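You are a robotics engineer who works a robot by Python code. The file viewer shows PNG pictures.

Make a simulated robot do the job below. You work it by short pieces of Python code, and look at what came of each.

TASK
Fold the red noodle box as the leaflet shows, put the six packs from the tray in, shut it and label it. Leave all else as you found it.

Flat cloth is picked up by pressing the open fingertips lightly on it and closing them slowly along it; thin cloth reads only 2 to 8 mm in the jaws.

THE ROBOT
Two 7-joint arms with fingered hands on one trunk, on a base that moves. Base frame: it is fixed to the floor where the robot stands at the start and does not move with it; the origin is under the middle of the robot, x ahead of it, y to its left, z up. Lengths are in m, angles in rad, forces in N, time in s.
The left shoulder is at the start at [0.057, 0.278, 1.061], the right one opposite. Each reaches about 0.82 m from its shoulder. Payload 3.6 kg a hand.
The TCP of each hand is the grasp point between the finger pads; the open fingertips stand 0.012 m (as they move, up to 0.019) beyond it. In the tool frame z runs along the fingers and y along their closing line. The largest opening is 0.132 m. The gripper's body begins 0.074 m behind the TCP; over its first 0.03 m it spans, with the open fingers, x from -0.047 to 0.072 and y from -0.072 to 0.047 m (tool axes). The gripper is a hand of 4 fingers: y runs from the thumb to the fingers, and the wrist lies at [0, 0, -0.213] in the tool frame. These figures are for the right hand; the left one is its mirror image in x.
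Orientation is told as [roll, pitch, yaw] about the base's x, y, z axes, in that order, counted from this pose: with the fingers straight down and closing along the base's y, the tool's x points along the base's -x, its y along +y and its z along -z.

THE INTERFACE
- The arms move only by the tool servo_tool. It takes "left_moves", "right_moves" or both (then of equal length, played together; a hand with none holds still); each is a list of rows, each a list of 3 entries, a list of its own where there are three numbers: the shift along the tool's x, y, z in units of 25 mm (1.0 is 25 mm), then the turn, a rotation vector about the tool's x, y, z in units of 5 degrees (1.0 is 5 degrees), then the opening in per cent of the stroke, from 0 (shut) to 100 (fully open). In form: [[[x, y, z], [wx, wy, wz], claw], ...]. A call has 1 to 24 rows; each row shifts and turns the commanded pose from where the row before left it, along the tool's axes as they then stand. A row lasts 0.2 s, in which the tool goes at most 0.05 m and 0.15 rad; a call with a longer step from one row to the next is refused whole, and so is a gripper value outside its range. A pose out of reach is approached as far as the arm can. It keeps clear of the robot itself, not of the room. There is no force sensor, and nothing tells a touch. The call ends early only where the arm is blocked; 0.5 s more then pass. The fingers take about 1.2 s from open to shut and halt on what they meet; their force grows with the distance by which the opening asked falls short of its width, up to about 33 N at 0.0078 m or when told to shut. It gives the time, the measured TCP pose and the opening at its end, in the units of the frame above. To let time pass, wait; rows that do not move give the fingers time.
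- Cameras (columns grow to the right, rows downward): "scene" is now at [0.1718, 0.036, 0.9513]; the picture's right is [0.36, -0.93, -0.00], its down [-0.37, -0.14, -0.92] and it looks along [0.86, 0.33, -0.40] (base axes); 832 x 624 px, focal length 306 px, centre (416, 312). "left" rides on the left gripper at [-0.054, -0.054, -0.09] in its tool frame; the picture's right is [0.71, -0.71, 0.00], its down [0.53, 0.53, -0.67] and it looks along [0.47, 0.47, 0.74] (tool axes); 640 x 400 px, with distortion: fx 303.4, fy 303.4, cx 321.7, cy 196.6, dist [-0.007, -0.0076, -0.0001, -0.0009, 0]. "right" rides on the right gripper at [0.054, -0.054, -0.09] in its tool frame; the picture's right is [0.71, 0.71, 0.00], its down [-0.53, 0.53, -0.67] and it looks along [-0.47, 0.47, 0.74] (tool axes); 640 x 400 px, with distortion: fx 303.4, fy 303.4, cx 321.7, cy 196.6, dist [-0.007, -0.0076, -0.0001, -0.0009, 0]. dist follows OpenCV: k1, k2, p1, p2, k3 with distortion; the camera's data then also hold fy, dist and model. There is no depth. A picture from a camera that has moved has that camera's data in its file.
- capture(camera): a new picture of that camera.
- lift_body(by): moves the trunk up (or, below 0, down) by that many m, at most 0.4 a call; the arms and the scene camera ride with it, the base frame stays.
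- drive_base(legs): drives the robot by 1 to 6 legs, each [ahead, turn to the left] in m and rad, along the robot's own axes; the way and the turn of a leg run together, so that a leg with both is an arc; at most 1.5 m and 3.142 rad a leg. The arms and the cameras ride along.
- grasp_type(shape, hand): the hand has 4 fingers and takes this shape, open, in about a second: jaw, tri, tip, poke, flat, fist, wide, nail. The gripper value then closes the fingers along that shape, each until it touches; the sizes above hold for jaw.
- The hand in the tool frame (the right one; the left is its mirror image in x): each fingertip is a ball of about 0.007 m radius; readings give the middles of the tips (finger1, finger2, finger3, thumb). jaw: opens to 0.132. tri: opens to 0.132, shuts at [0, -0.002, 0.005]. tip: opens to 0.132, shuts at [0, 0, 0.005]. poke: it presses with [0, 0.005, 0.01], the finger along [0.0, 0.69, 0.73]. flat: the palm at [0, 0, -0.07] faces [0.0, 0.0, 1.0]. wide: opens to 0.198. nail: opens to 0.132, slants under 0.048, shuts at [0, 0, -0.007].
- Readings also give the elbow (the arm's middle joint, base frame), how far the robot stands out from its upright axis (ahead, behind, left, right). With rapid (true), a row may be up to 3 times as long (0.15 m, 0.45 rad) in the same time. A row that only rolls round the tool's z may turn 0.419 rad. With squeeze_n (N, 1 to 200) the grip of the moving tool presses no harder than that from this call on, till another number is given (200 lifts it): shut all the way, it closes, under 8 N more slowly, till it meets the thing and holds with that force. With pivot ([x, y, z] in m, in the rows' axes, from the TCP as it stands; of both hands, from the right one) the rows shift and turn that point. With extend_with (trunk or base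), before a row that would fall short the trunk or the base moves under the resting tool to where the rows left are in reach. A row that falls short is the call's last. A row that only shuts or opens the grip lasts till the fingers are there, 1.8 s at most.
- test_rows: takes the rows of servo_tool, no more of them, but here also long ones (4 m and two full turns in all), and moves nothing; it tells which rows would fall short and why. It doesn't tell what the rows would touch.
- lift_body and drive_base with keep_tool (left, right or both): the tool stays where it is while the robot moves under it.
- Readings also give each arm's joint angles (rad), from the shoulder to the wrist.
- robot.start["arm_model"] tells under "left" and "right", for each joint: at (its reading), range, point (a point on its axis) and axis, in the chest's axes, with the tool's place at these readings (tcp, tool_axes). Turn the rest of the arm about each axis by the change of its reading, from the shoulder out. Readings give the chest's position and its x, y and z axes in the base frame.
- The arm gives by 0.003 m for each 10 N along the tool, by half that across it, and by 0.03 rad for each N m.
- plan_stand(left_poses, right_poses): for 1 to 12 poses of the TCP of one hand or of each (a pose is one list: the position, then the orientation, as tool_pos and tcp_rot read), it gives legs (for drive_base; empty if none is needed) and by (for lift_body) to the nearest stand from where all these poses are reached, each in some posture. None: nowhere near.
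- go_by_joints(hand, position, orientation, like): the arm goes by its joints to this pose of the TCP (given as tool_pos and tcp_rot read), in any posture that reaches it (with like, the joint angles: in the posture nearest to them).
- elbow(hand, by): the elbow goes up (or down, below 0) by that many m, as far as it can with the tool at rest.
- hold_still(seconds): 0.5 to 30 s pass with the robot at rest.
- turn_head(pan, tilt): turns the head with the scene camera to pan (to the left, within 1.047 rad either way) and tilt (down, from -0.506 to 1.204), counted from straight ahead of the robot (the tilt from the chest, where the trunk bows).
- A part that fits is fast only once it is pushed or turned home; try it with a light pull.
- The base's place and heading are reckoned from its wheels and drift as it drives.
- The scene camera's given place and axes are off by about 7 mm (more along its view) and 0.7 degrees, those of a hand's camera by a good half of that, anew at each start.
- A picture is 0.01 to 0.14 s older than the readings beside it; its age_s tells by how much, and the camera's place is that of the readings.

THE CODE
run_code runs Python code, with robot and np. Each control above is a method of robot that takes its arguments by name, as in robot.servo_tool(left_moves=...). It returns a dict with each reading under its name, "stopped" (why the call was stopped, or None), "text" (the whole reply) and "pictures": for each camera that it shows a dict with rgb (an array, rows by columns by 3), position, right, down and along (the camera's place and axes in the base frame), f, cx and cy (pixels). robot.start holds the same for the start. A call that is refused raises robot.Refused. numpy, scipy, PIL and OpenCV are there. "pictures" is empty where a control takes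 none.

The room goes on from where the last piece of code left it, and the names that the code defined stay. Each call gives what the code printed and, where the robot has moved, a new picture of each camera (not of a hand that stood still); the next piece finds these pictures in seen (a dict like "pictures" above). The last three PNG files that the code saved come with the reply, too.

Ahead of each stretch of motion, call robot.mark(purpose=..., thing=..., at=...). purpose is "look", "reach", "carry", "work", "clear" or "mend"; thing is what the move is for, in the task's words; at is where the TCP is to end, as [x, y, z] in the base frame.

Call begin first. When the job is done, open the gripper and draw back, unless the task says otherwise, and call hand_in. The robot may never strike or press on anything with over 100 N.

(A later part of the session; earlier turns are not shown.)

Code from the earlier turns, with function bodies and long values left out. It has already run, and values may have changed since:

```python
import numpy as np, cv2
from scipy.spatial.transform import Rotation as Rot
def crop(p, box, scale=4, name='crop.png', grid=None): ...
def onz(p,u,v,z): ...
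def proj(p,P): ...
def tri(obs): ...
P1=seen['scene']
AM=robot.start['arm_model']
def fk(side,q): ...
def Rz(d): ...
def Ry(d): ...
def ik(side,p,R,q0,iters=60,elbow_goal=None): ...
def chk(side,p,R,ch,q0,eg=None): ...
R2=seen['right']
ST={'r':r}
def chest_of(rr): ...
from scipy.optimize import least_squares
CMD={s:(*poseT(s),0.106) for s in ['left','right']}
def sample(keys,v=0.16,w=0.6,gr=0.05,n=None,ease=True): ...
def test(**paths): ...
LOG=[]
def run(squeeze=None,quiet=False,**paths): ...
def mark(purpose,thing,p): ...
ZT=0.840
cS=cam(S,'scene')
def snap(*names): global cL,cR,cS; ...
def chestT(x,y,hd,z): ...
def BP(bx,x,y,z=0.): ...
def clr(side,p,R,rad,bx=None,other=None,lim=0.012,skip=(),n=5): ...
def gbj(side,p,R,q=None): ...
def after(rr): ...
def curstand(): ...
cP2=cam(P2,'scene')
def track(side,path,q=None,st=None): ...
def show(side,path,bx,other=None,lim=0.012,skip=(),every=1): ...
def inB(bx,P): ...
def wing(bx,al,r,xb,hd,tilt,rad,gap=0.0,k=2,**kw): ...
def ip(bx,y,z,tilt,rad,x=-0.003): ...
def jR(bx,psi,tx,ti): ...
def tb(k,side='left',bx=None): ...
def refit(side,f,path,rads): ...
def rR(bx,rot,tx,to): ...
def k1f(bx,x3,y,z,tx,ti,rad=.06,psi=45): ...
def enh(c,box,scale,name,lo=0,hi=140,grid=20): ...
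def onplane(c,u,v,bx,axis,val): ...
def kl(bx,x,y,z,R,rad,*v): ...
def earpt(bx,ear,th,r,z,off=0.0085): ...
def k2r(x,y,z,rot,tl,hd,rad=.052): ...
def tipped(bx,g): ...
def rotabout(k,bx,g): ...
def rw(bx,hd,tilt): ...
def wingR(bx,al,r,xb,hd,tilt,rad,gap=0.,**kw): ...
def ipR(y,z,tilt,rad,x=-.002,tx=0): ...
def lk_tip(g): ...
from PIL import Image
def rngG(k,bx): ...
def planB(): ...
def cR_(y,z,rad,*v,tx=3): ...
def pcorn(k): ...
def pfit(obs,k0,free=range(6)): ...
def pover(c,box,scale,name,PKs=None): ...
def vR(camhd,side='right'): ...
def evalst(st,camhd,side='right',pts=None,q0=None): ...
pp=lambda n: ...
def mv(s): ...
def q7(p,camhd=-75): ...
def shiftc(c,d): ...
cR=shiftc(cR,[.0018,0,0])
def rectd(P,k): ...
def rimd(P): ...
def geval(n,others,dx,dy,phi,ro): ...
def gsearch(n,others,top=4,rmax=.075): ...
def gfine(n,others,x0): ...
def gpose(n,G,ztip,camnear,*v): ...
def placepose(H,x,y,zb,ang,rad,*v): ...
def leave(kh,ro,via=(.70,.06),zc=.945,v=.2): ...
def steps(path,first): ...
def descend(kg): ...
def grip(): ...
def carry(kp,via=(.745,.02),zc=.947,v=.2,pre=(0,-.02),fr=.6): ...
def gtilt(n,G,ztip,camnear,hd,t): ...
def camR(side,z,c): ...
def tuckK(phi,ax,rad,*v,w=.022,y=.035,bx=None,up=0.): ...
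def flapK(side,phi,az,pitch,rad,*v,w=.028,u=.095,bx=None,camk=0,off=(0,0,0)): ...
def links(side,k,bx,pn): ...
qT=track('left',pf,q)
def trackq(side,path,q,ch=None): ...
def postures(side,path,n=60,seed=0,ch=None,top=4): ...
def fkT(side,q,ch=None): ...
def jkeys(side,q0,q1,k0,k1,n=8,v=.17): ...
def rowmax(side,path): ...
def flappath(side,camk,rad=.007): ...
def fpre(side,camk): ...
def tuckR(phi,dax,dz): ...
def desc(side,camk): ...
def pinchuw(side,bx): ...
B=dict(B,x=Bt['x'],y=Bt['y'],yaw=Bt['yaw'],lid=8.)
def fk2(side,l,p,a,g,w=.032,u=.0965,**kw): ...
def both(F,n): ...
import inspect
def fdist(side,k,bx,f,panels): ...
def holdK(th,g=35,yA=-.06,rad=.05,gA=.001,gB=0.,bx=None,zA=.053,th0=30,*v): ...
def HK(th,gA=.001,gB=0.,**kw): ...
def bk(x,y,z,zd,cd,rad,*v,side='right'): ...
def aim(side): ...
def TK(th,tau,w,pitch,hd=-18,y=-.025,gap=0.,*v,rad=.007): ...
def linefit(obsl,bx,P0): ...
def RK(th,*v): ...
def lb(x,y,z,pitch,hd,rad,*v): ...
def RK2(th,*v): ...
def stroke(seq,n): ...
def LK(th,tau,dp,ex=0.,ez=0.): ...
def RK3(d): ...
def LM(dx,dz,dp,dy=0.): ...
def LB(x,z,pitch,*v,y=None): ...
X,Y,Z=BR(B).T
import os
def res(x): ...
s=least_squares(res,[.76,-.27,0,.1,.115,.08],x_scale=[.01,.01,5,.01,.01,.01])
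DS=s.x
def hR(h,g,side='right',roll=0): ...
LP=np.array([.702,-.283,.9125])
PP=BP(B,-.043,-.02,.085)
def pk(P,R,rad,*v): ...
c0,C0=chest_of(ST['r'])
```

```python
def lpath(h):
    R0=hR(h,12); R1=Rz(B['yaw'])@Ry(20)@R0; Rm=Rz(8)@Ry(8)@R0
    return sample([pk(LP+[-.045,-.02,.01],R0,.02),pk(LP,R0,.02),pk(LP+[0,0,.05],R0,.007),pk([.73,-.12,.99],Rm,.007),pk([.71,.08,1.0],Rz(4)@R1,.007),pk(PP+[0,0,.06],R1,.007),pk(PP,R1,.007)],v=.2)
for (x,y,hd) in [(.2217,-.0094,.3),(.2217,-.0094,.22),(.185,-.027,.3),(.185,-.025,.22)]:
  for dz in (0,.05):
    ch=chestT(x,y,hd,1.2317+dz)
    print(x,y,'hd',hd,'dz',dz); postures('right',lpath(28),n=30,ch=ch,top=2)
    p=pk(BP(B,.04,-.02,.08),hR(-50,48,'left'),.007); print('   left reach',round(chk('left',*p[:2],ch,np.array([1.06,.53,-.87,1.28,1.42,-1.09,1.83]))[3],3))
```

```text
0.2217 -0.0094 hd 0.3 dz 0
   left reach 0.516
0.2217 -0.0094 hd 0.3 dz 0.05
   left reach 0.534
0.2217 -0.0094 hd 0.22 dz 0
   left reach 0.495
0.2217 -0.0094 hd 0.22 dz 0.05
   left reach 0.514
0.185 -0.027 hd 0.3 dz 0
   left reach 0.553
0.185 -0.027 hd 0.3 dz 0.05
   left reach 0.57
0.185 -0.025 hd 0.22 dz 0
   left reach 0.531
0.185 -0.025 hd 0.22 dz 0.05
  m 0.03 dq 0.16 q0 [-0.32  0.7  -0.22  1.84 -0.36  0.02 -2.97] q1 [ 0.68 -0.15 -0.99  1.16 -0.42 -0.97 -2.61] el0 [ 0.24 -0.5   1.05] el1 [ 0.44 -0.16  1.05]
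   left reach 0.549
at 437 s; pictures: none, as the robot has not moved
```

```python
def swivel(side,k,ch,q0s,lim=.12):
    c,C=ch; rng=np.array(AM[side]['range']); pp,RR,pts,axs=fk(side,np.zeros(7)); S=C@pts[1]+c; W=k[0]-.213*k[1][:,2]; d=W-S; n=d/np.linalg.norm(d)
    a=np.array([0,0,-1.]); a-=n*(a@n); a/=np.linalg.norm(a); b=np.cross(n,a); out=[]
    r=np.sqrt(max(.295**2-(np.linalg.norm(d)/2)**2,1e-4))
    for psi in range(-30,130,15):
        s=-1 if side=='right' else 1
        eg=S+d/2+r*(np.cos(np.radians(psi))*a-s*np.sin(np.radians(psi))*b); best=None
        for q0 in q0s:
            q=np.array(q0,float)
            for j in range(2): q,e,el,dd=chk(side,k[0],k[1],ch,q,eg)
            m=np.minimum(q-rng[:,0],rng[:,1]-q).min()
            if e<.001 and np.linalg.norm(el-eg)<.035 and m>lim: out.append((psi,el.round(2).tolist(),q.round(2).tolist(),round(m,2)))
    return out
R0=hR(28,12); R1=Rz(B['yaw'])@Ry(20)@R0
KS={'pre':pk(LP+[-.045,-.02,.01],R0,.02),'pick':pk(LP,R0,.02),'mid':pk([.73,-.12,.99],Rz(8)@Ry(8)@R0,.007),'place':pk(PP,R1,.007)}
ch=chestT(.2217,-.0094,.22,1.2317)
for n,k in KS.items():
    print(n)
    for o in swivel('right',k,ch,[[0,.6,-.6,1.8,-.6,-.6,-2.4],[0,.6,-.6,1.8,2.4,.6,.6]]): print('  ',o)
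```

```text
pre
pick
mid
place
   (-30, [0.46, -0.16, 0.98], [0.61, -0.12, -0.98, 1.47, -0.4, -1.18, -2.75], np.float64(0.25))
   (-30, [0.46, -0.16, 0.98], [0.61, -0.12, -0.97, 1.47, 2.74, 1.18, 0.39], np.float64(0.12))
   (-15, [0.42, -0.15, 0.97], [0.48, -0.22, -0.84, 1.46, 2.63, 1.1, 0.22], np.float64(0.18))
at 437 s; pictures: none, as the robot has not moved
```

```python
def swivel(side,k,ch,q0s,lim=.12):
    c,C=ch; rng=np.array(AM[side]['range']); pp,RR,pts,axs=fk(side,np.zeros(7)); S=C@pts[1]+c; W=k[0]-.213*k[1][:,2]; d=W-S; n=d/np.linalg.norm(d)
    a=np.array([0,0,-1.]); a-=n*(a@n); a/=np.linalg.norm(a); b=np.cross(n,a); out=[]
    r=np.sqrt(max(.295**2-(np.linalg.norm(d)/2)**2,1e-4))
    for psi in range(-120,121,15):
        eg=S+d/2+r*(np.cos(np.radians(psi))*a+np.sin(np.radians(psi))*b)
        for q0 in q0s:
            q=np.array(q0,float)
            for j in range(2): q,e,el,dd=chk(side,k[0],k[1],ch,q,eg)
            m=np.minimum(q-rng[:,0],rng[:,1]-q).min()
            if e<.001 and np.linalg.norm(el-eg)<.04 and m>lim: out.append((psi,el.round(2).tolist(),q.round(2).tolist(),round(float(m),2)))
    return out
for n,k in KS.items():
    print(n)
    for o in swivel('right',k,ch,[[0,.6,-.6,1.8,-.6,-.6,-2.4],[0,.6,-.6,1.8,2.4,.6,.6]]): print('  ',o)
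```

```text
pre
   (-120, [0.34, -0.58, 1.15], [-0.3, 1.36, -0.67, 2.14, -1.39, -0.63, -1.56], 0.37)
   (-120, [0.33, -0.58, 1.15], [-0.31, 1.35, -0.65, 2.14, 1.75, 0.62, 1.58], 0.37)
   (-75, [0.22, -0.52, 1.05], [-0.57, 0.83, -0.09, 2.13, -0.95, -0.03, -2.3], 0.39)
   (-75, [0.22, -0.52, 1.05], [-0.57, 0.83, -0.09, 2.13, 2.21, 0.03, 0.82], 0.39)
pick
   (-120, [0.4, -0.57, 1.15], [0.08, 1.37, -1.0, 2.05, -1.26, -0.71, -1.57], 0.46)
   (-120, [0.4, -0.57, 1.15], [0.07, 1.37, -0.99, 2.05, 1.88, 0.7, 1.57], 0.46)
   (-105, [0.35, -0.57, 1.12], [-0.15, 1.25, -0.67, 2.04, -1.27, -0.52, -1.67], 0.47)
   (-105, [0.35, -0.57, 1.11], [-0.16, 1.24, -0.67, 2.04, 1.87, 0.51, 1.46], 0.47)
   (-90, [0.3, -0.55, 1.07], [-0.32, 1.03, -0.38, 2.03, -1.21, -0.27, -1.89], 0.48)
   (-90, [0.3, -0.55, 1.07], [-0.33, 1.02, -0.36, 2.03, 1.95, 0.25, 1.22], 0.48)
   (-75, [0.28, -0.53, 1.04], [-0.38, 0.89, -0.23, 2.03, -0.88, -0.12, -2.32], 0.48)
   (-75, [0.28, -0.53, 1.04], [-0.38, 0.88, -0.23, 2.03, 2.29, 0.12, 0.8], 0.48)
mid
   (-105, [0.52, -0.51, 1.18], [0.79, 1.26, -1.38, 2.27, -0.42, -0.79, -2.11], 0.25)
   (-105, [0.52, -0.51, 1.18], [0.8, 1.26, -1.39, 2.27, 2.72, 0.8, 1.04], 0.15)
   (-90, [0.49, -0.51, 1.13], [0.52, 1.19, -1.04, 2.26, -0.28, -0.72, -2.39], 0.25)
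   (-75, [0.45, -0.51, 1.08], [0.3, 1.06, -0.75, 2.25, -0.09, -0.68, -2.73], 0.26)
place
   (-120, [0.58, -0.11, 1.2], [1.54, 0.02, -1.89, 1.48, 0.32, -1.23, -1.65], 0.42)
   (-105, [0.59, -0.13, 1.16], [1.38, 0.06, -1.74, 1.48, 0.2, -1.28, -1.84], 0.46)
   (-90, [0.58, -0.15, 1.12], [1.22, 0.08, -1.58, 1.48, 0.08, -1.3, -2.02], 0.48)
   (-75, [0.56, -0.16, 1.08], [1.06, 0.07, -1.42, 1.48, -0.05, -1.3, -2.21], 0.47)
   (-60, [0.53, -0.17, 1.04], [0.9, 0.03, -1.26, 1.48, -0.17, -1.28, -2.39], 0.43)
   (-45, [0.5, -0.17, 1.01], [0.75, -0.03, -1.12, 1.47, -0.29, -1.24, -2.57], 0.37)
   (-30, [0.46, -0.16, 0.98], [0.61, -0.12, -0.98, 1.47, -0.4, -1.18, -2.75], 0.25)
   (-30, [0.46, -0.16, 0.98], [0.61, -0.12, -0.97, 1.47, 2.74, 1.18, 0.39], 0.12)
   (-15, [0.42, -0.15, 0.97], [0.48, -0.22, -0.84, 1.46, 2.63, 1.1, 0.22], 0.18)
at 437 s; pictures: none, as the robot has not moved
```

```python
def swivel(side,k,ch,q0s,lim=.12,psis=range(-75,16,15)):
    c,C=ch; rng=np.array(AM[side]['range']); pp,RR,pts,axs=fk(side,np.zeros(7)); S=C@pts[1]+c; W=k[0]-.213*k[1][:,2]; d=W-S; n=d/np.linalg.norm(d)
    a=np.array([0,0,-1.]); a-=n*(a@n); a/=np.linalg.norm(a); b=np.cross(n,a); out=[]
    r=np.sqrt(max(.295**2-(np.linalg.norm(d)/2)**2,1e-4))
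    for psi in psis:
        eg=S+d/2+r*(np.cos(np.radians(psi))*a+np.sin(np.radians(psi))*b); got=[]
        for q0 in q0s:
            q=np.array(q0,float)
            for j in range(3): q,e,el,dd=chk(side,k[0],k[1],ch,q,eg)
            m=np.minimum(q-rng[:,0],rng[:,1]-q).min()
            if e<.001 and np.linalg.norm(el-eg)<.05 and m>lim and not any(np.abs(q-g).max()<.3 for g in got): got.append(q); out.append((psi,el.round(2).tolist(),q.round(2).tolist(),round(float(m),2)))
    return out
chF=chestT(.185,-.023,.13,1.2317)
for h in (20,):
    R0=hR(h,16,roll=90); R1=Rz(B['yaw'])@Ry(17)@R0; print('cam dir',(R0@[1,-1,0]/2**.5).round(2))
    KS={'pick':pk(LP,R0,.02),'mid1':pk([.70,-.19,.98],Ry(14)@R0,.007),'mid2':pk([.70,-.03,.99],Ry(17)@R0,.007),'place':pk(PP,R1,.007)}
    for n,k in KS.items():
        print(h,n)
        for o in swivel('right',k,chF,[[0,.3,-.3,1.8,.3,-.6,-1.8],[0,.3,-.3,1.8,-2.3,.5,.8],[0,.3,-.3,1.8,-.8,-.5,-.8]]): print('  ',o)
```

```text
cam dir [ 0.34 -0.94 -0.  ]
20 pick
   (-75, [0.29, -0.54, 1.04], [-0.02, 0.94, -0.53, 2.0, -0.47, -0.44, -1.04], 0.52)
   (-60, [0.26, -0.51, 1.0], [-0.11, 0.76, -0.34, 1.99, -0.12, -0.38, -1.54], 0.52)
   (-45, [0.24, -0.47, 0.97], [-0.15, 0.59, -0.2, 1.99, 0.24, -0.39, -2.04], 0.53)
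   (-30, [0.23, -0.42, 0.94], [-0.18, 0.39, -0.04, 1.99, 0.55, -0.48, -2.52], 0.48)
   (-30, [0.22, -0.42, 0.94], [-0.18, 0.38, -0.03, 1.99, -2.58, 0.48, 0.59], 0.29)
   (-15, [0.22, -0.36, 0.93], [-0.17, 0.16, 0.12, 1.99, -2.41, 0.62, 0.25], 0.45)
   (-15, [0.22, -0.37, 0.93], [-0.17, 0.2, 0.1, 1.99, 0.71, -0.6, -2.84], 0.16)
   (0, [0.23, -0.3, 0.92], [-0.13, -0.04, 0.29, 1.99, -2.35, 0.78, -0.01], 0.36)
   (15, [0.24, -0.24, 0.93], [-0.04, -0.24, 0.48, 1.99, -2.34, 0.95, -0.22], 0.16)
20 mid1
   (-75, [0.41, -0.53, 1.09], [0.46, 1.03, -0.82, 2.24, 0.1, -0.99, -1.13], 0.27)
   (-60, [0.38, -0.51, 1.03], [0.29, 0.86, -0.59, 2.24, 0.16, -1.02, -1.41], 0.28)
   (-45, [0.35, -0.47, 0.99], [0.18, 0.66, -0.4, 2.23, 0.21, -1.06, -1.69], 0.28)
   (-30, [0.32, -0.42, 0.95], [0.11, 0.45, -0.25, 2.22, 0.23, -1.12, -1.95], 0.29)
   (-15, [0.3, -0.36, 0.93], [0.07, 0.23, -0.12, 2.22, 0.24, -1.17, -2.21], 0.29)
   (0, [0.29, -0.29, 0.92], [0.06, 0.0, 0.01, 2.22, 0.23, -1.23, -2.46], 0.29)
   (15, [0.28, -0.23, 0.93], [0.08, -0.22, 0.15, 2.22, 0.21, -1.28, -2.71], 0.18)
20 mid2
   (-75, [0.52, -0.39, 1.1], [0.94, 0.65, -1.19, 2.05, 0.12, -1.32, -0.91], 0.46)
   (-60, [0.49, -0.38, 1.05], [0.75, 0.55, -0.98, 2.05, 0.06, -1.34, -1.14], 0.47)
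   (-45, [0.45, -0.36, 1.0], [0.59, 0.41, -0.8, 2.04, 0.0, -1.35, -1.38], 0.47)
   (-30, [0.41, -0.33, 0.97], [0.46, 0.26, -0.65, 2.03, -0.07, -1.34, -1.61], 0.48)
   (-15, [0.37, -0.29, 0.95], [0.35, 0.08, -0.51, 2.03, -0.13, -1.32, -1.84], 0.48)
   (0, [0.33, -0.24, 0.94], [0.26, -0.11, -0.39, 2.02, -0.19, -1.28, -2.08], 0.29)
20 place
   (-75, [0.48, -0.14, 1.09], [1.11, -0.17, -1.31, 1.1, -0.01, -1.22, -0.77], 0.23)
   (-60, [0.46, -0.14, 1.06], [0.99, -0.21, -1.17, 1.1, -0.15, -1.21, -0.9], 0.19)
   (-45, [0.44, -0.14, 1.04], [0.87, -0.26, -1.02, 1.09, -0.3, -1.18, -1.04], 0.14)
at 437 s; pictures: none, as the robot has not moved
```

```python
pc,Rc_,_=CMD['right']
kU=(np.array([.795,.115,1.02]),Rc_,.045)
pr=sample([CMD['right'],(pc+X*.010+Z*.02-Y*.006,Rc_,.054,.1),(pc+X*.012+Z*.055-Y*.035,Rc_,.052),kU],v=.16)
show('right',pr,dict(B,lid=94),other=('left',*CMD['left']),lim=.012); qU=track('right',pr)
pl=[CMD['left']]*2+sample([CMD['left'],LB(-.050,.094,56)],n=4)
pl=pl+[pl[-1]]*(len(pr)-len(pl))
t=test(left=pl,right=pr); print(t[:40],len(pr),len(pl))
if t.startswith('every'):
    mark('clear','lid of the red noodle box',kU[0]); run(left=pl,right=pr)
    snap(); crop(cS,(190,220,430,370),5,'a.png',10)
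```

```text
0 [0.795 0.198 0.945] f2p/back:-6 f2p/lid:-6 f2p/dR:3 f2p/sR:10 f2p/iR:10
  1 [0.799 0.191 0.96 ] f2t/lid:6 f2t/back:6 f2p/dR:10
right rows 6 elbow y -0.348..-0.264 z min 1.10 margin 0.33 (joint 5 row 0) err 0.0000 q end [ 0.78  1.17 -1.01  1.93 -2.4   0.33  0.22] max dq 0.09
every row is in reach
left fingertips at 6 6
left p [0.667 0.198 0.942] dev mm [0.6 0.1 0.7] rot dev deg [0.14 0.47 0.13] open 0.0 elbow [0.306 0.353 1.028] q [ 0.8   0.08 -0.7   1.53  0.62 -1.38  2.58]
right p [0.795 0.113 1.019] dev mm [-0.  -2.3 -0.6] rot dev deg [ 0.19 -0.22  0.05] open 0.0755 elbow [ 0.686 -0.35   1.165] q [ 0.75  1.18 -0.98  1.94 -2.38  0.34  0.19]
at 439 s; pictures: scene, right, left, a.png
```

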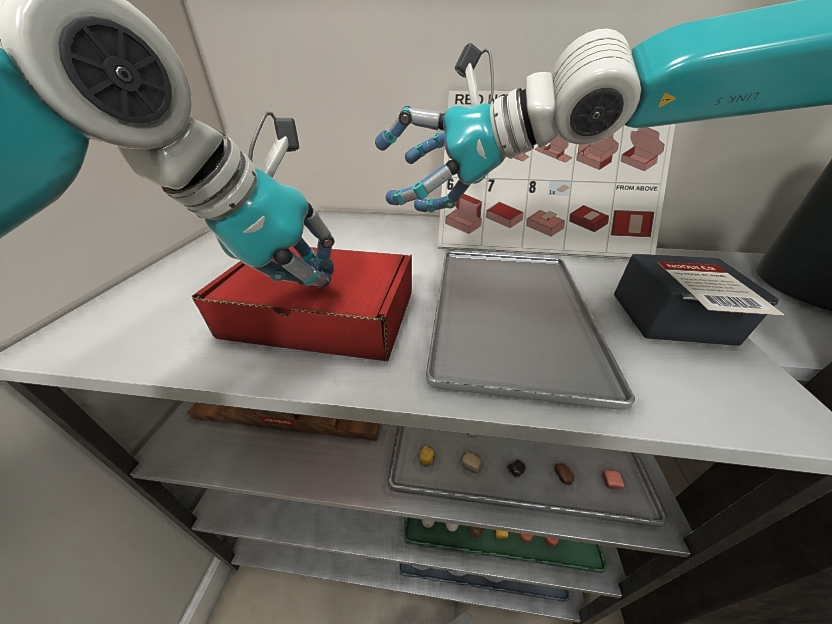

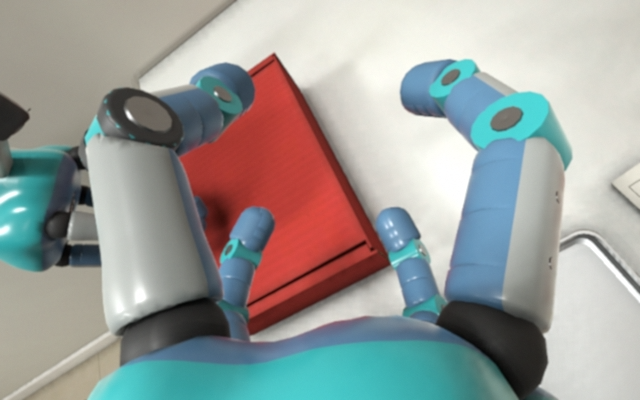

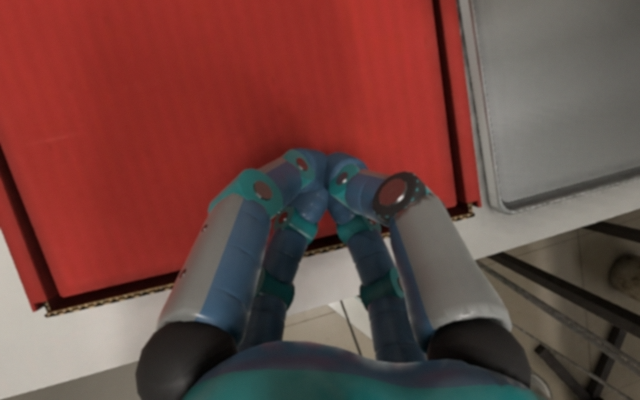

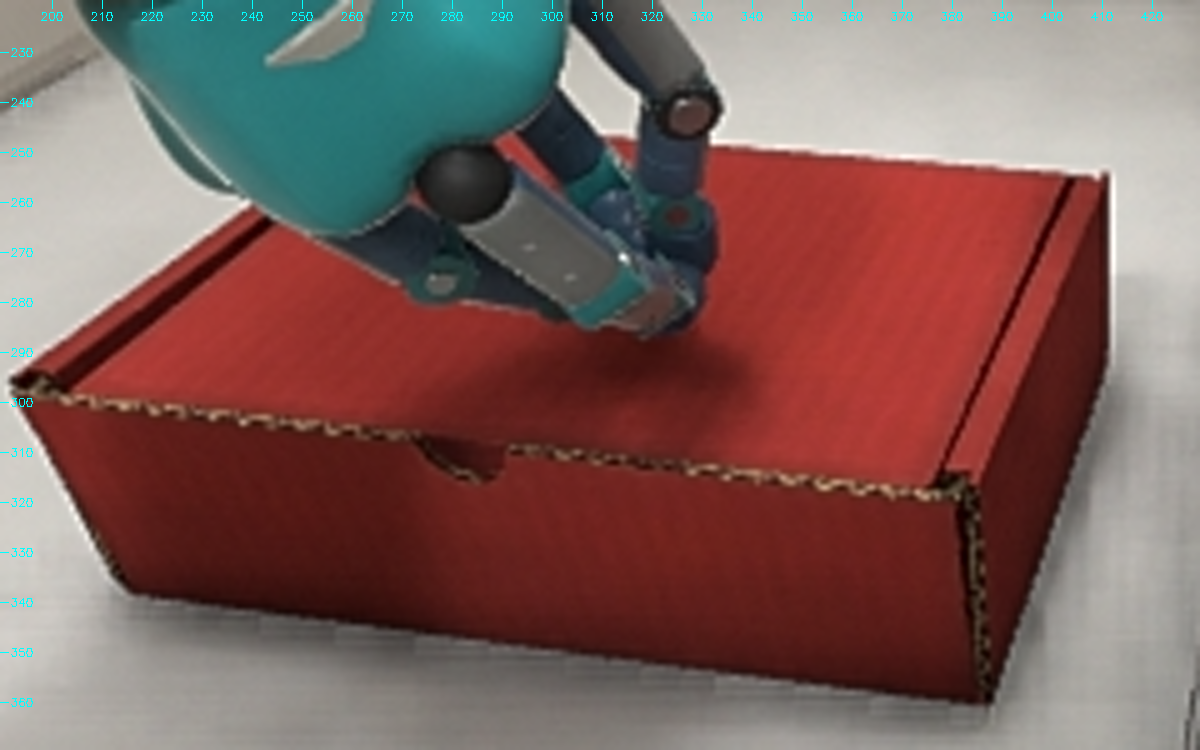

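```python
B.update(lid=94.5); st0=curstand(); leg=[-.038,-.39]
def arc(st,leg,s=1.):
    d,a=leg[0]*s,leg[1]*s; c=np.sinc(a/2/np.pi)*d; return (st[0]+c*np.cos(st[2]+a/2),st[1]+c*np.sin(st[2]+a/2),st[2]+a)
st1=arc(st0,leg); print(st1)
def ride(p,R,a,b):
    Q=Rz(np.degrees(b[2]-a[2])); return Q@(p-[a[0],a[1],0])+[b[0],b[1],0],Q@R
kPre=(np.array([.635,-.215,.985]),hR(22,20,roll=90),.025)
pT,RT_=ride(kPre[0],kPre[1],st1,st0); print(pT)
ch=chest_of(ST['r']); q0=np.array(ST['r']['right_joint angles'])
for o in swivel('right',(pT,RT_),ch,[[0,.3,-.3,1.8,.3,-.6,-1.8]],psis=range(-60,1,15)): print(o)
qT=np.array(swivel('right',(pT,RT_),ch,[[0,.3,-.3,1.8,.3,-.6,-1.8]],psis=[-20])[0][2])
for s in np.linspace(0,1,11):
    p,R,el=fkT('right',q0+(qT-q0)*s); print(round(s,1),'tcp',p.round(3),'el',el.round(3),'wr',(p-.213*R[:,2]).round(2),'cam',(p+R@[.06,-.06,-.1]).round(2),clr('right',p,R,.045,B,('left',*CMD['left']),lim=.04))
for s in (.33,.66,1):
    st=arc(st0,leg,s); p,R=ride(pT,RT_,st0,st); print('tcp',p.round(3),'el',ride(fkT('right',qT)[2],np.eye(3),st0,st)[0].round(3),'wr',(p-.213*R[:,2]).round(3),'cam',(p+R@[.06,-.06,-.1]).round(3))
```

```text
(np.float64(0.1866831997386485), np.float64(-0.02352846568223396), 0.1885)
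[ 0.709 -0.016  0.985]
Traceback (most recent call last):
  File "code380", line 11, in <module>
    qT=np.array(swivel('right',(pT,RT_),ch,[[0,.3,-.3,1.8,.3,-.6,-1.8]],psis=[-20])[0][2])
                ~~~~~~~~~~~~~~~~~~~~~~~~~~~~~~~~~~~~~~~~~~~~~~~~~~~~~~~~~~~~~~~~~~~^^^
IndexError: list index out of range
at 439 s; pictures: none, as the robot has not moved
```

```python
kPre=(np.array([.655,-.225,.975]),hR(22,16,roll=90),.025)
pT,RT_=ride(kPre[0],kPre[1],st1,st0); print(pT,pT-.213*RT_[:,2])
sw=swivel('right',(pT,RT_),ch,[[0,.3,-.3,2.1,.3,-.8,-1.8]],psis=range(-60,16,10),lim=.05)
for o in sw: print(o)
qT=np.array([o for o in sw if o[0]>=-20][0][2])
for s in np.linspace(0,1,11):
    p,R,el=fkT('right',q0+(qT-q0)*s); print(round(s,1),'tcp',p.round(3),'el',el.round(3),'wr',(p-.213*R[:,2]).round(2),'cam',(p+R@[.06,-.06,-.1]).round(2),clr('right',p,R,.045,B,('left',*CMD['left']),lim=.04))
for s in (.33,.66,1):
    st=arc(st0,leg,s); p,R=ride(pT,RT_,st0,st); print('tcp',p.round(3),'el',ride(fkT('right',qT)[2],np.eye(3),st0,st)[0].round(3),'wr',(p-.213*R[:,2]).round(3),'cam',(p+R@[.06,-.06,-.1]).round(3))
```

```text
[ 0.731 -0.018  0.975] [ 0.585 -0.161  1.034]
(-60, [0.5, -0.44, 1.02], [-0.17, 0.86, -0.42, 2.34, -0.28, -0.68, -1.36], 0.17)
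(-50, [0.47, -0.42, 1.0], [-0.23, 0.71, -0.31, 2.34, -0.13, -0.65, -1.62], 0.17)
(-40, [0.43, -0.4, 0.97], [-0.27, 0.57, -0.21, 2.34, 0.04, -0.64, -1.89], 0.18)
(-30, [0.4, -0.37, 0.95], [-0.29, 0.41, -0.13, 2.33, 0.2, -0.66, -2.16], 0.18)
(-20, [0.38, -0.34, 0.94], [-0.31, 0.26, -0.05, 2.33, 0.34, -0.71, -2.42], 0.18)
(-10, [0.35, -0.3, 0.93], [-0.31, 0.1, 0.04, 2.33, 0.45, -0.77, -2.65], 0.18)
(0, [0.33, -0.26, 0.93], [-0.3, -0.05, 0.12, 2.33, 0.53, -0.85, -2.85], 0.15)
0.0 tcp [0.794 0.113 1.021] el [ 0.683 -0.351  1.164] wr [ 0.74 -0.07  1.11] cam [0.81 0.05 1.13] 
0.1 tcp [0.734 0.141 1.032] el [ 0.673 -0.346  1.128] wr [ 0.72 -0.06  1.1 ] cam [0.77 0.06 1.13] f3t-thp/other:32
0.2 tcp [0.695 0.156 1.059] el [ 0.657 -0.343  1.093] wr [ 0.69 -0.06  1.08] cam [0.75 0.06 1.13] f3t-palm/other:20
0.3 tcp [0.681 0.157 1.091] el [ 0.635 -0.341  1.06 ] wr [ 0.67 -0.05  1.07] cam [0.74 0.05 1.14] f2t-cam/other:17
0.4 tcp [0.689 0.147 1.116] el [ 0.609 -0.341  1.03 ] wr [ 0.66 -0.06  1.07] cam [0.74 0.03 1.14] f2t-cam/other:19
0.5 tcp [0.711 0.125 1.125] el [ 0.577 -0.341  1.003] wr [ 0.64 -0.07  1.06] cam [ 0.75 -0.    1.13] f2t-cam/other:39
0.6 tcp [0.737 0.097 1.114] el [ 0.542 -0.342  0.98 ] wr [ 0.63 -0.08  1.05] cam [ 0.75 -0.03  1.11] 
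0.7 tcp [0.757 0.065 1.086] el [ 0.503 -0.343  0.962] wr [ 0.62 -0.09  1.05] cam [ 0.75 -0.07  1.09] 
0.8 tcp [0.763 0.034 1.047] el [ 0.462 -0.343  0.949] wr [ 0.61 -0.11  1.04] cam [ 0.75 -0.1   1.06] 
0.9 tcp [0.754 0.006 1.006] el [ 0.419 -0.341  0.942] wr [ 0.6  -0.13  1.04] cam [ 0.74 -0.12  1.03] 
1.0 tcp [ 0.73  -0.017  0.971] el [ 0.375 -0.338  0.941] wr [ 0.58 -0.16  1.03] cam [ 0.72 -0.14  1.  ] 
tcp [ 0.715 -0.089  0.975] el [ 0.321 -0.361  0.941] wr [ 0.552 -0.212  1.034] cam [ 0.689 -0.215  1.003]
tcp [ 0.69  -0.158  0.975] el [ 0.264 -0.377  0.941] wr [ 0.512 -0.259  1.034] cam [ 0.648 -0.279  1.003]
tcp [ 0.655 -0.225  0.975] el [ 0.204 -0.386  0.941] wr [ 0.465 -0.302  1.034] cam [ 0.598 -0.34   1.003]
at 439 s; pictures: none, as the robot has not moved
```

```python
Image.fromarray(cP2['rgb']).resize((1248,936),Image.LANCZOS).save('a.png')
out=[]
for i,rr in enumerate(LOG):
    if 'head pan, tilt' in rr: out.append((i,tuple(np.round(rr['robot x, y, heading'],2)),tuple(np.round(rr['head pan, tilt'],2)),list(rr.get('pictures',{}).keys())))
last=None
for o in out:
    k=(round(o[1][2],1),o[2][0]); 
    if k!=last: print(o)
    last=k
print(len(os.listdir('pics')),sorted(os.listdir('pics'))[:6])
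Image.fromarray(R1['rgb'] if isinstance(R1,dict) else P1['rgb']).resize((1248,936),Image.LANCZOS).save('b.png')
Image.fromarray(R2['rgb']).resize((1280,800),Image.LANCZOS).save('c.png')
```

```text
(0, (np.float64(0.19), np.float64(0.02), np.float64(0.29)), (np.float64(-0.1), np.float64(0.65)), [])
(31, (np.float64(0.11), np.float64(-0.0), np.float64(0.29)), (np.float64(0.25), np.float64(1.15)), [])
(33, (np.float64(-0.08), np.float64(-0.04), np.float64(-0.11)), (np.float64(0.25), np.float64(1.15)), [])
(39, (np.float64(-0.08), np.float64(-0.04), np.float64(-0.11)), (np.float64(0.35), np.float64(0.6)), [])
(44, (np.float64(0.21), np.float64(-0.06), np.float64(0.35)), (np.float64(0.35), np.float64(0.6)), [])
(105, (np.float64(0.21), np.float64(-0.06), np.float64(0.35)), (np.float64(-0.45), np.float64(0.65)), [])
1634 ['000_left.json', '000_left.png', '000_right.json', '000_right.png', '000_scene.json', '000_scene.png']
at 439 s; pictures: a.png, b.png, c.png
```

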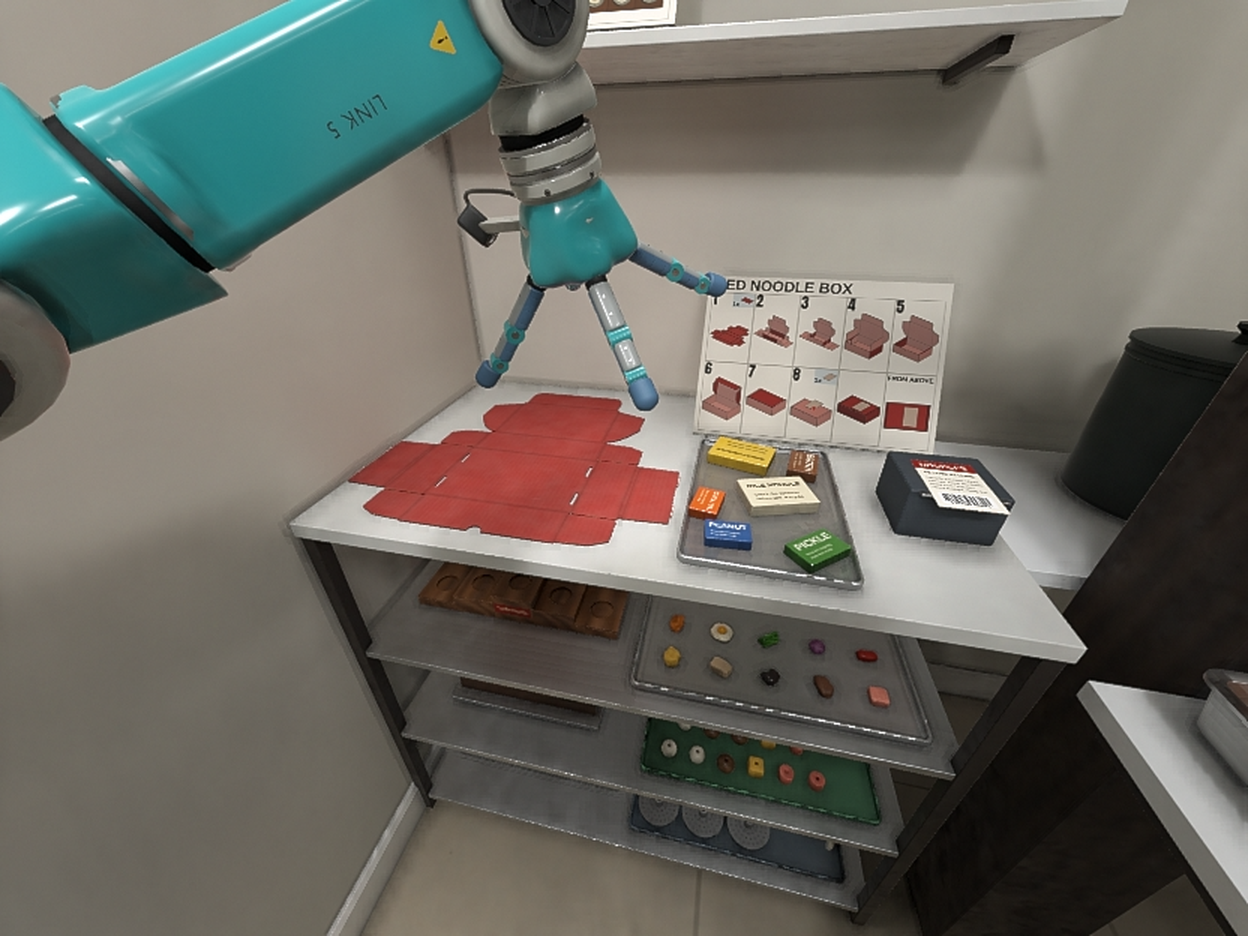

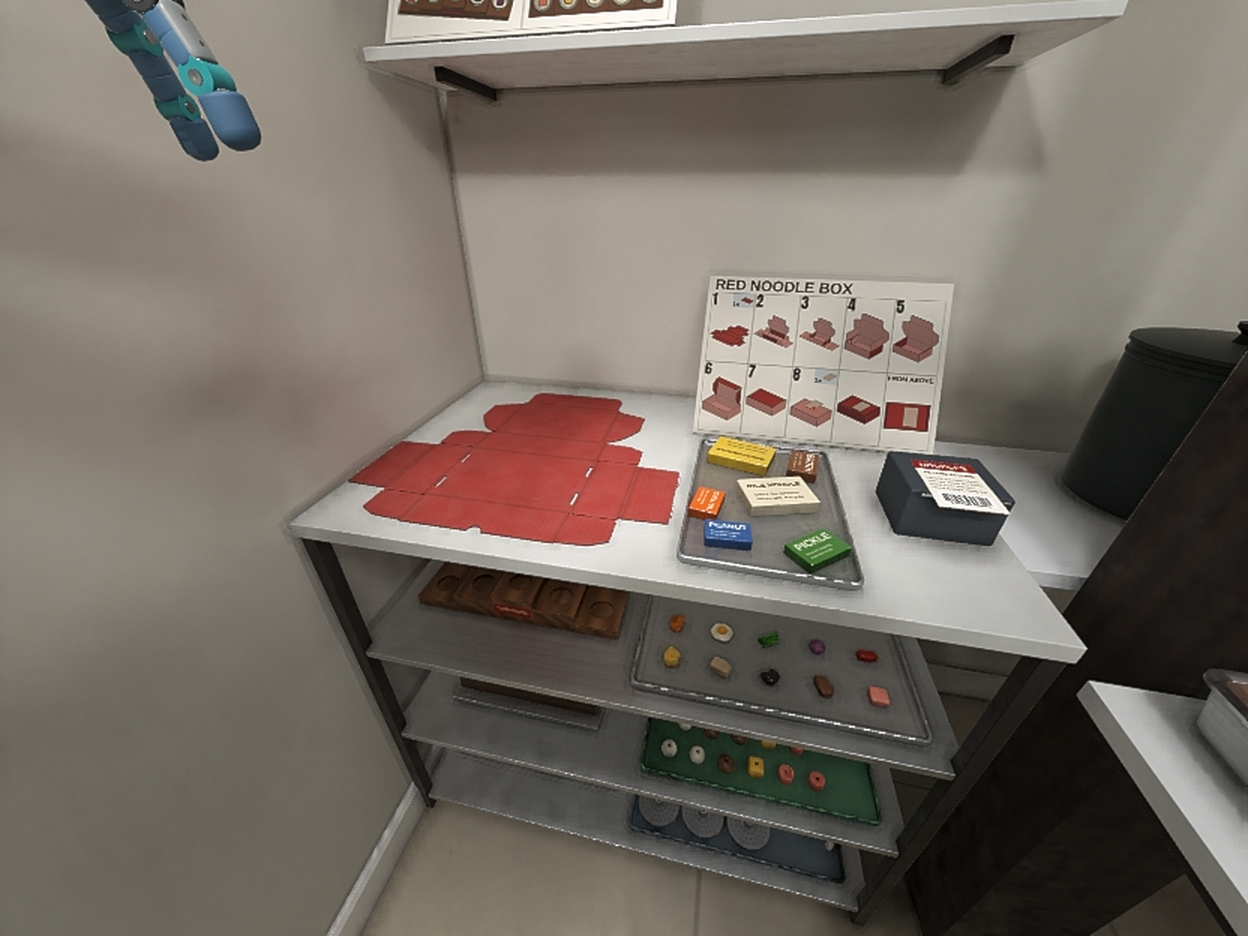

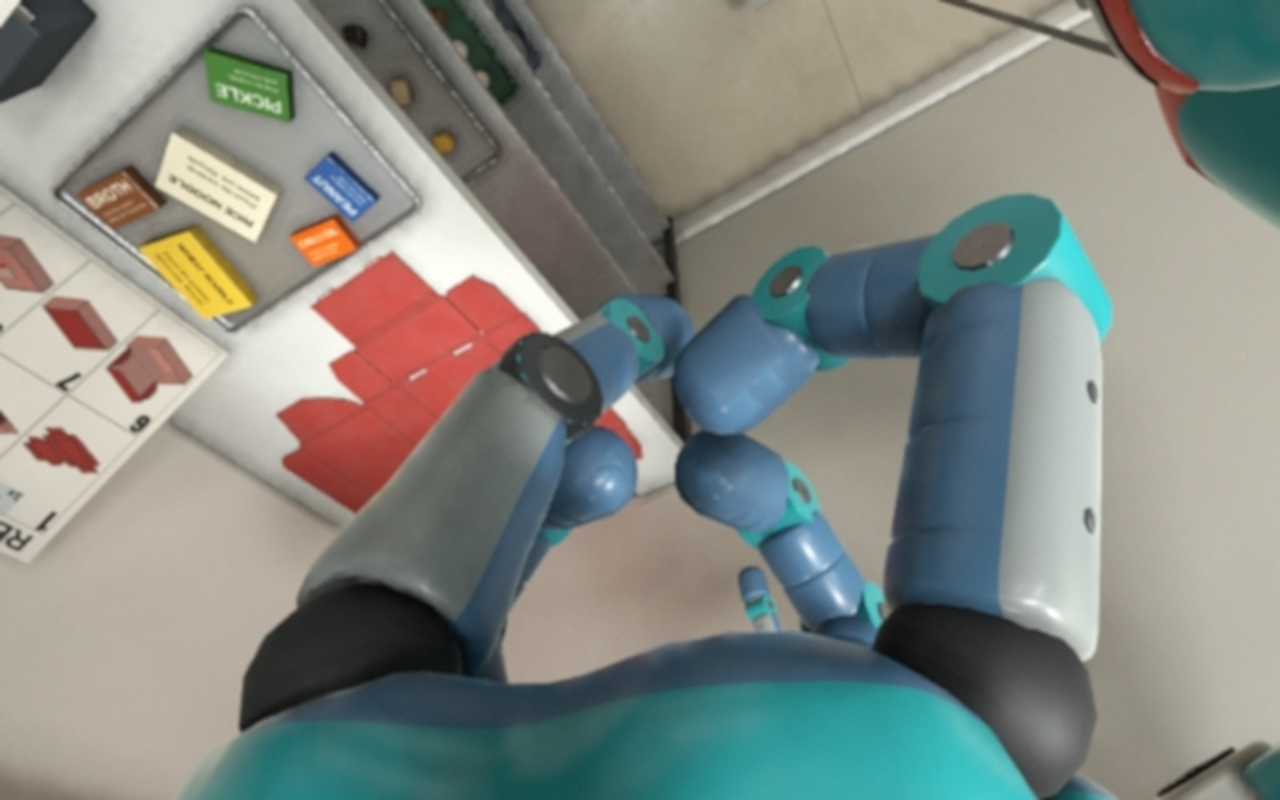

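```python
kW=pk(BP(B,-.04,.095,.165),hR(-30,45,'left'),.007)
pl=sample([CMD['left'],(CMD['left'][0]+[0,.02,.04],CMD['left'][1],.007),kW],v=.16); track('left',pl)
qT=np.array([o for o in sw if o[0]>=-40][0][2])
ok=True
for s in np.linspace(0,1,11):
    p,R,el=fkT('right',q0+(qT-q0)*s); c=clr('right',p,R,.045,B,('left',*kW),lim=.04); print(round(s,1),p.round(3),el.round(3),c)
    if c: ok=False
t=test(left=pl); print(t[:30])
if ok and t.startswith('every'):
    mark('clear','lid of the red noodle box',kW[0])
    if run(left=pl):
        mark('reach','label',pT); gbj('right',pT,RT_,qT)
```

```text
left rows 7 elbow y 0.356..0.427 z min 1.03 margin 0.43 (joint 7 row 0) err 0.0002 q end [ 0.84  0.33 -0.48  1.49  1.   -1.27  2.01] max dq 0.15
0.0 [0.794 0.113 1.021] [ 0.683 -0.351  1.164] 
0.1 [0.742 0.131 1.025] [ 0.673 -0.352  1.136] 
0.2 [0.706 0.14  1.043] [ 0.659 -0.354  1.108] 
0.3 [0.689 0.141 1.065] [ 0.642 -0.358  1.082] 
0.4 [0.688 0.133 1.086] [ 0.621 -0.364  1.057] 
0.5 [0.7   0.117 1.096] [ 0.596 -0.37   1.035] 
0.6 [0.719 0.094 1.093] [ 0.568 -0.376  1.016] 
0.7 [0.737 0.067 1.077] [ 0.538 -0.383  1.   ] 
0.8 [0.747 0.038 1.049] [ 0.505 -0.39   0.987] 
0.9 [0.746 0.008 1.013] [ 0.471 -0.396  0.979] 
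1.0 [ 0.731 -0.018  0.977] [ 0.435 -0.401  0.974] 
every row is in reach
left fin
left p [0.676 0.329 1.01 ] dev mm [-1.1  0.5  0.8] rot dev deg [0.21 0.32 0.52] open 0.0 elbow [0.279 0.428 1.056] q [ 0.84  0.33 -0.47  1.51  0.99 -1.29  2.03]
stopped None
err mm [-0.8 -0.2 -1.2]
right p [ 0.731 -0.018  0.974] dev mm [0. 0. 0.] rot dev deg [0. 0. 0.] open 0.0754 elbow [ 0.441 -0.41   0.981] q [-0.26  0.61 -0.24  2.34 -0.01 -0.64 -1.81]
at 444 s; pictures: scene, right, left
```

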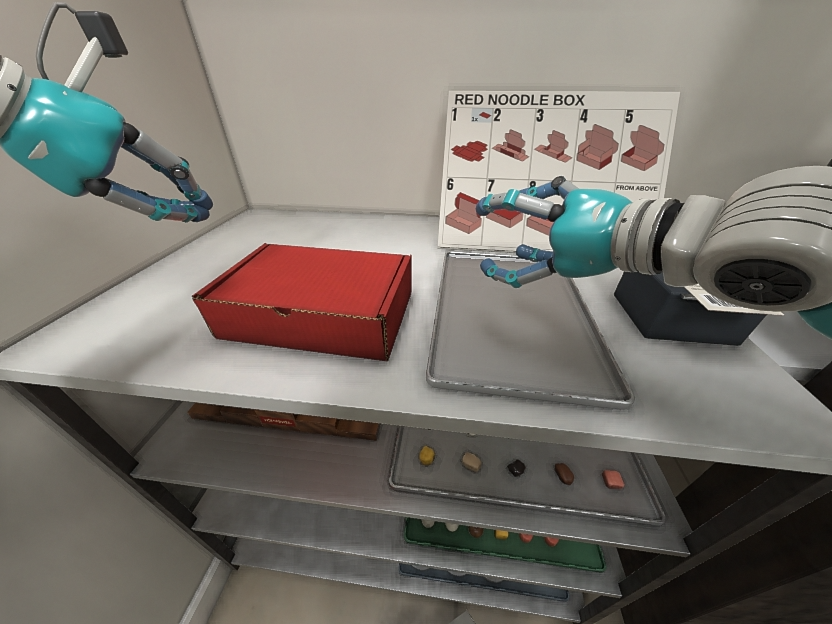

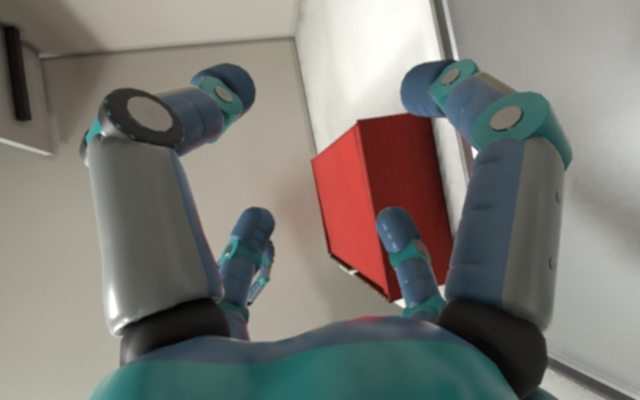

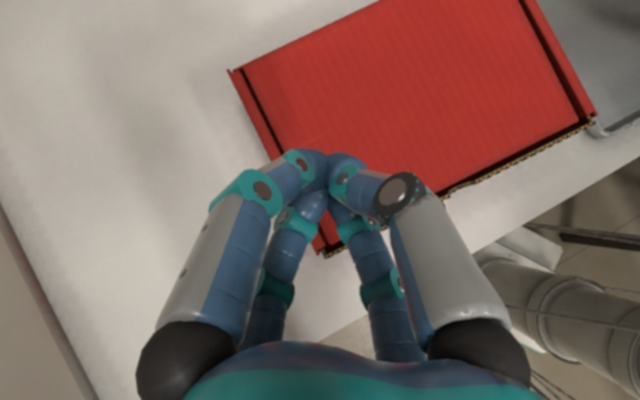

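```python
snap(); cBoxS,cBoxL=cS,cL
mark('reach','label',kPre[0])
rr=robot.drive_base(legs=[leg],keep_tool='left'); after(rr); print(rr['text'][-300:])
```

```text
stopped None stand (0.1916, -0.0018, 0.1925) chest z 1.234
left p [0.682 0.329 1.012] dev mm [0. 0. 0.] rot dev deg [0. 0. 0.] open 0.0 elbow [0.304 0.476 1.033] q [ 0.52  0.65 -0.22  1.84  0.96 -1.33  2.22]
right p [ 0.658 -0.224  0.975] dev mm [0. 0. 0.] rot dev deg [0. 0. 0.] open 0.0754 elbow [ 0.235 -0.471  0.99 ] q [-0.29  0.66 -0.19  2.33  0.04 -0.6  -1.81]
5]
trunk travel left (down, up): [-0.512, 0.164]
robot x, y, heading: [0.1864, -0.0444, -0.032]
stands out: [0.569, 0.261, 0.525, 0.542]
chest position: [0.1863, -0.0455, 1.234]
chest axes: [[0.9994, -0.0338, -0.0087], [0.0338, 0.9994, -0.0001], [0.0087, -0.0002, 1.0]]
head pan, tilt: [-0.45, 0.649]
at 449 s; pictures: scene, right, left
```

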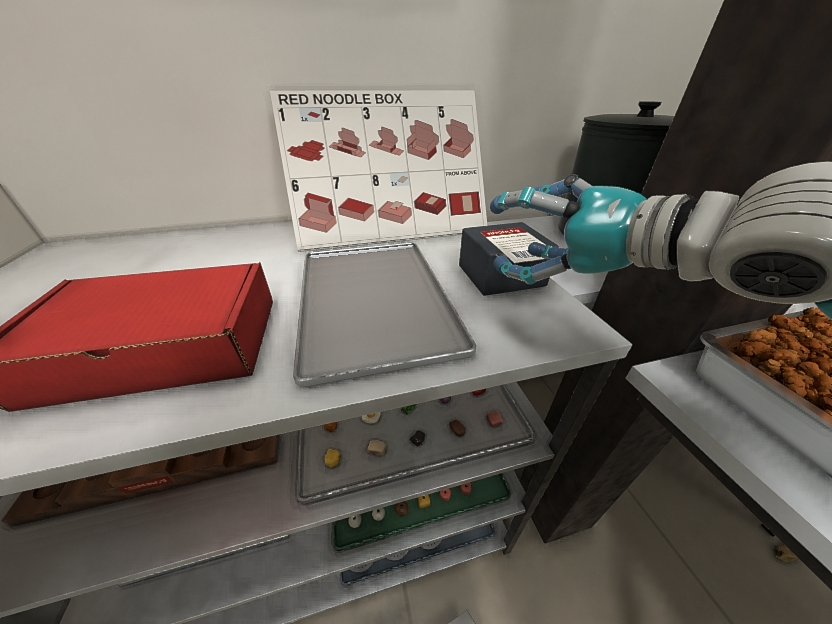

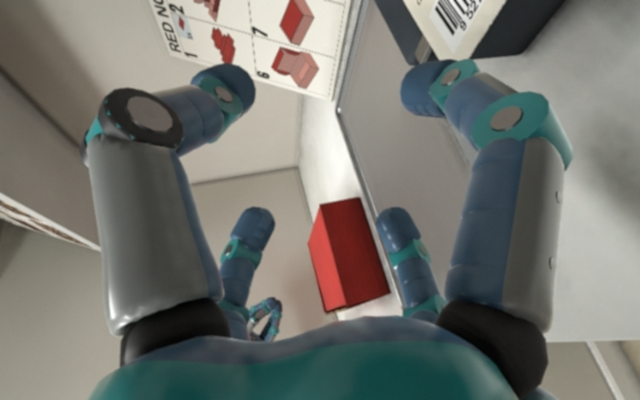

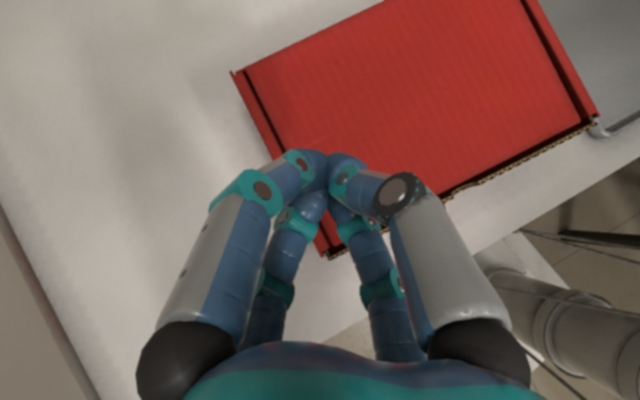

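```python
snap()
crop(cS,(440,190,600,310),8,'a.png',10); crop(cR,(360,0,600,110),6,'b.png',10); crop(cS,(500,150,832,580),3,'c.png',20)
```

```text
at 449 s; pictures: a.png, b.png, c.png
```

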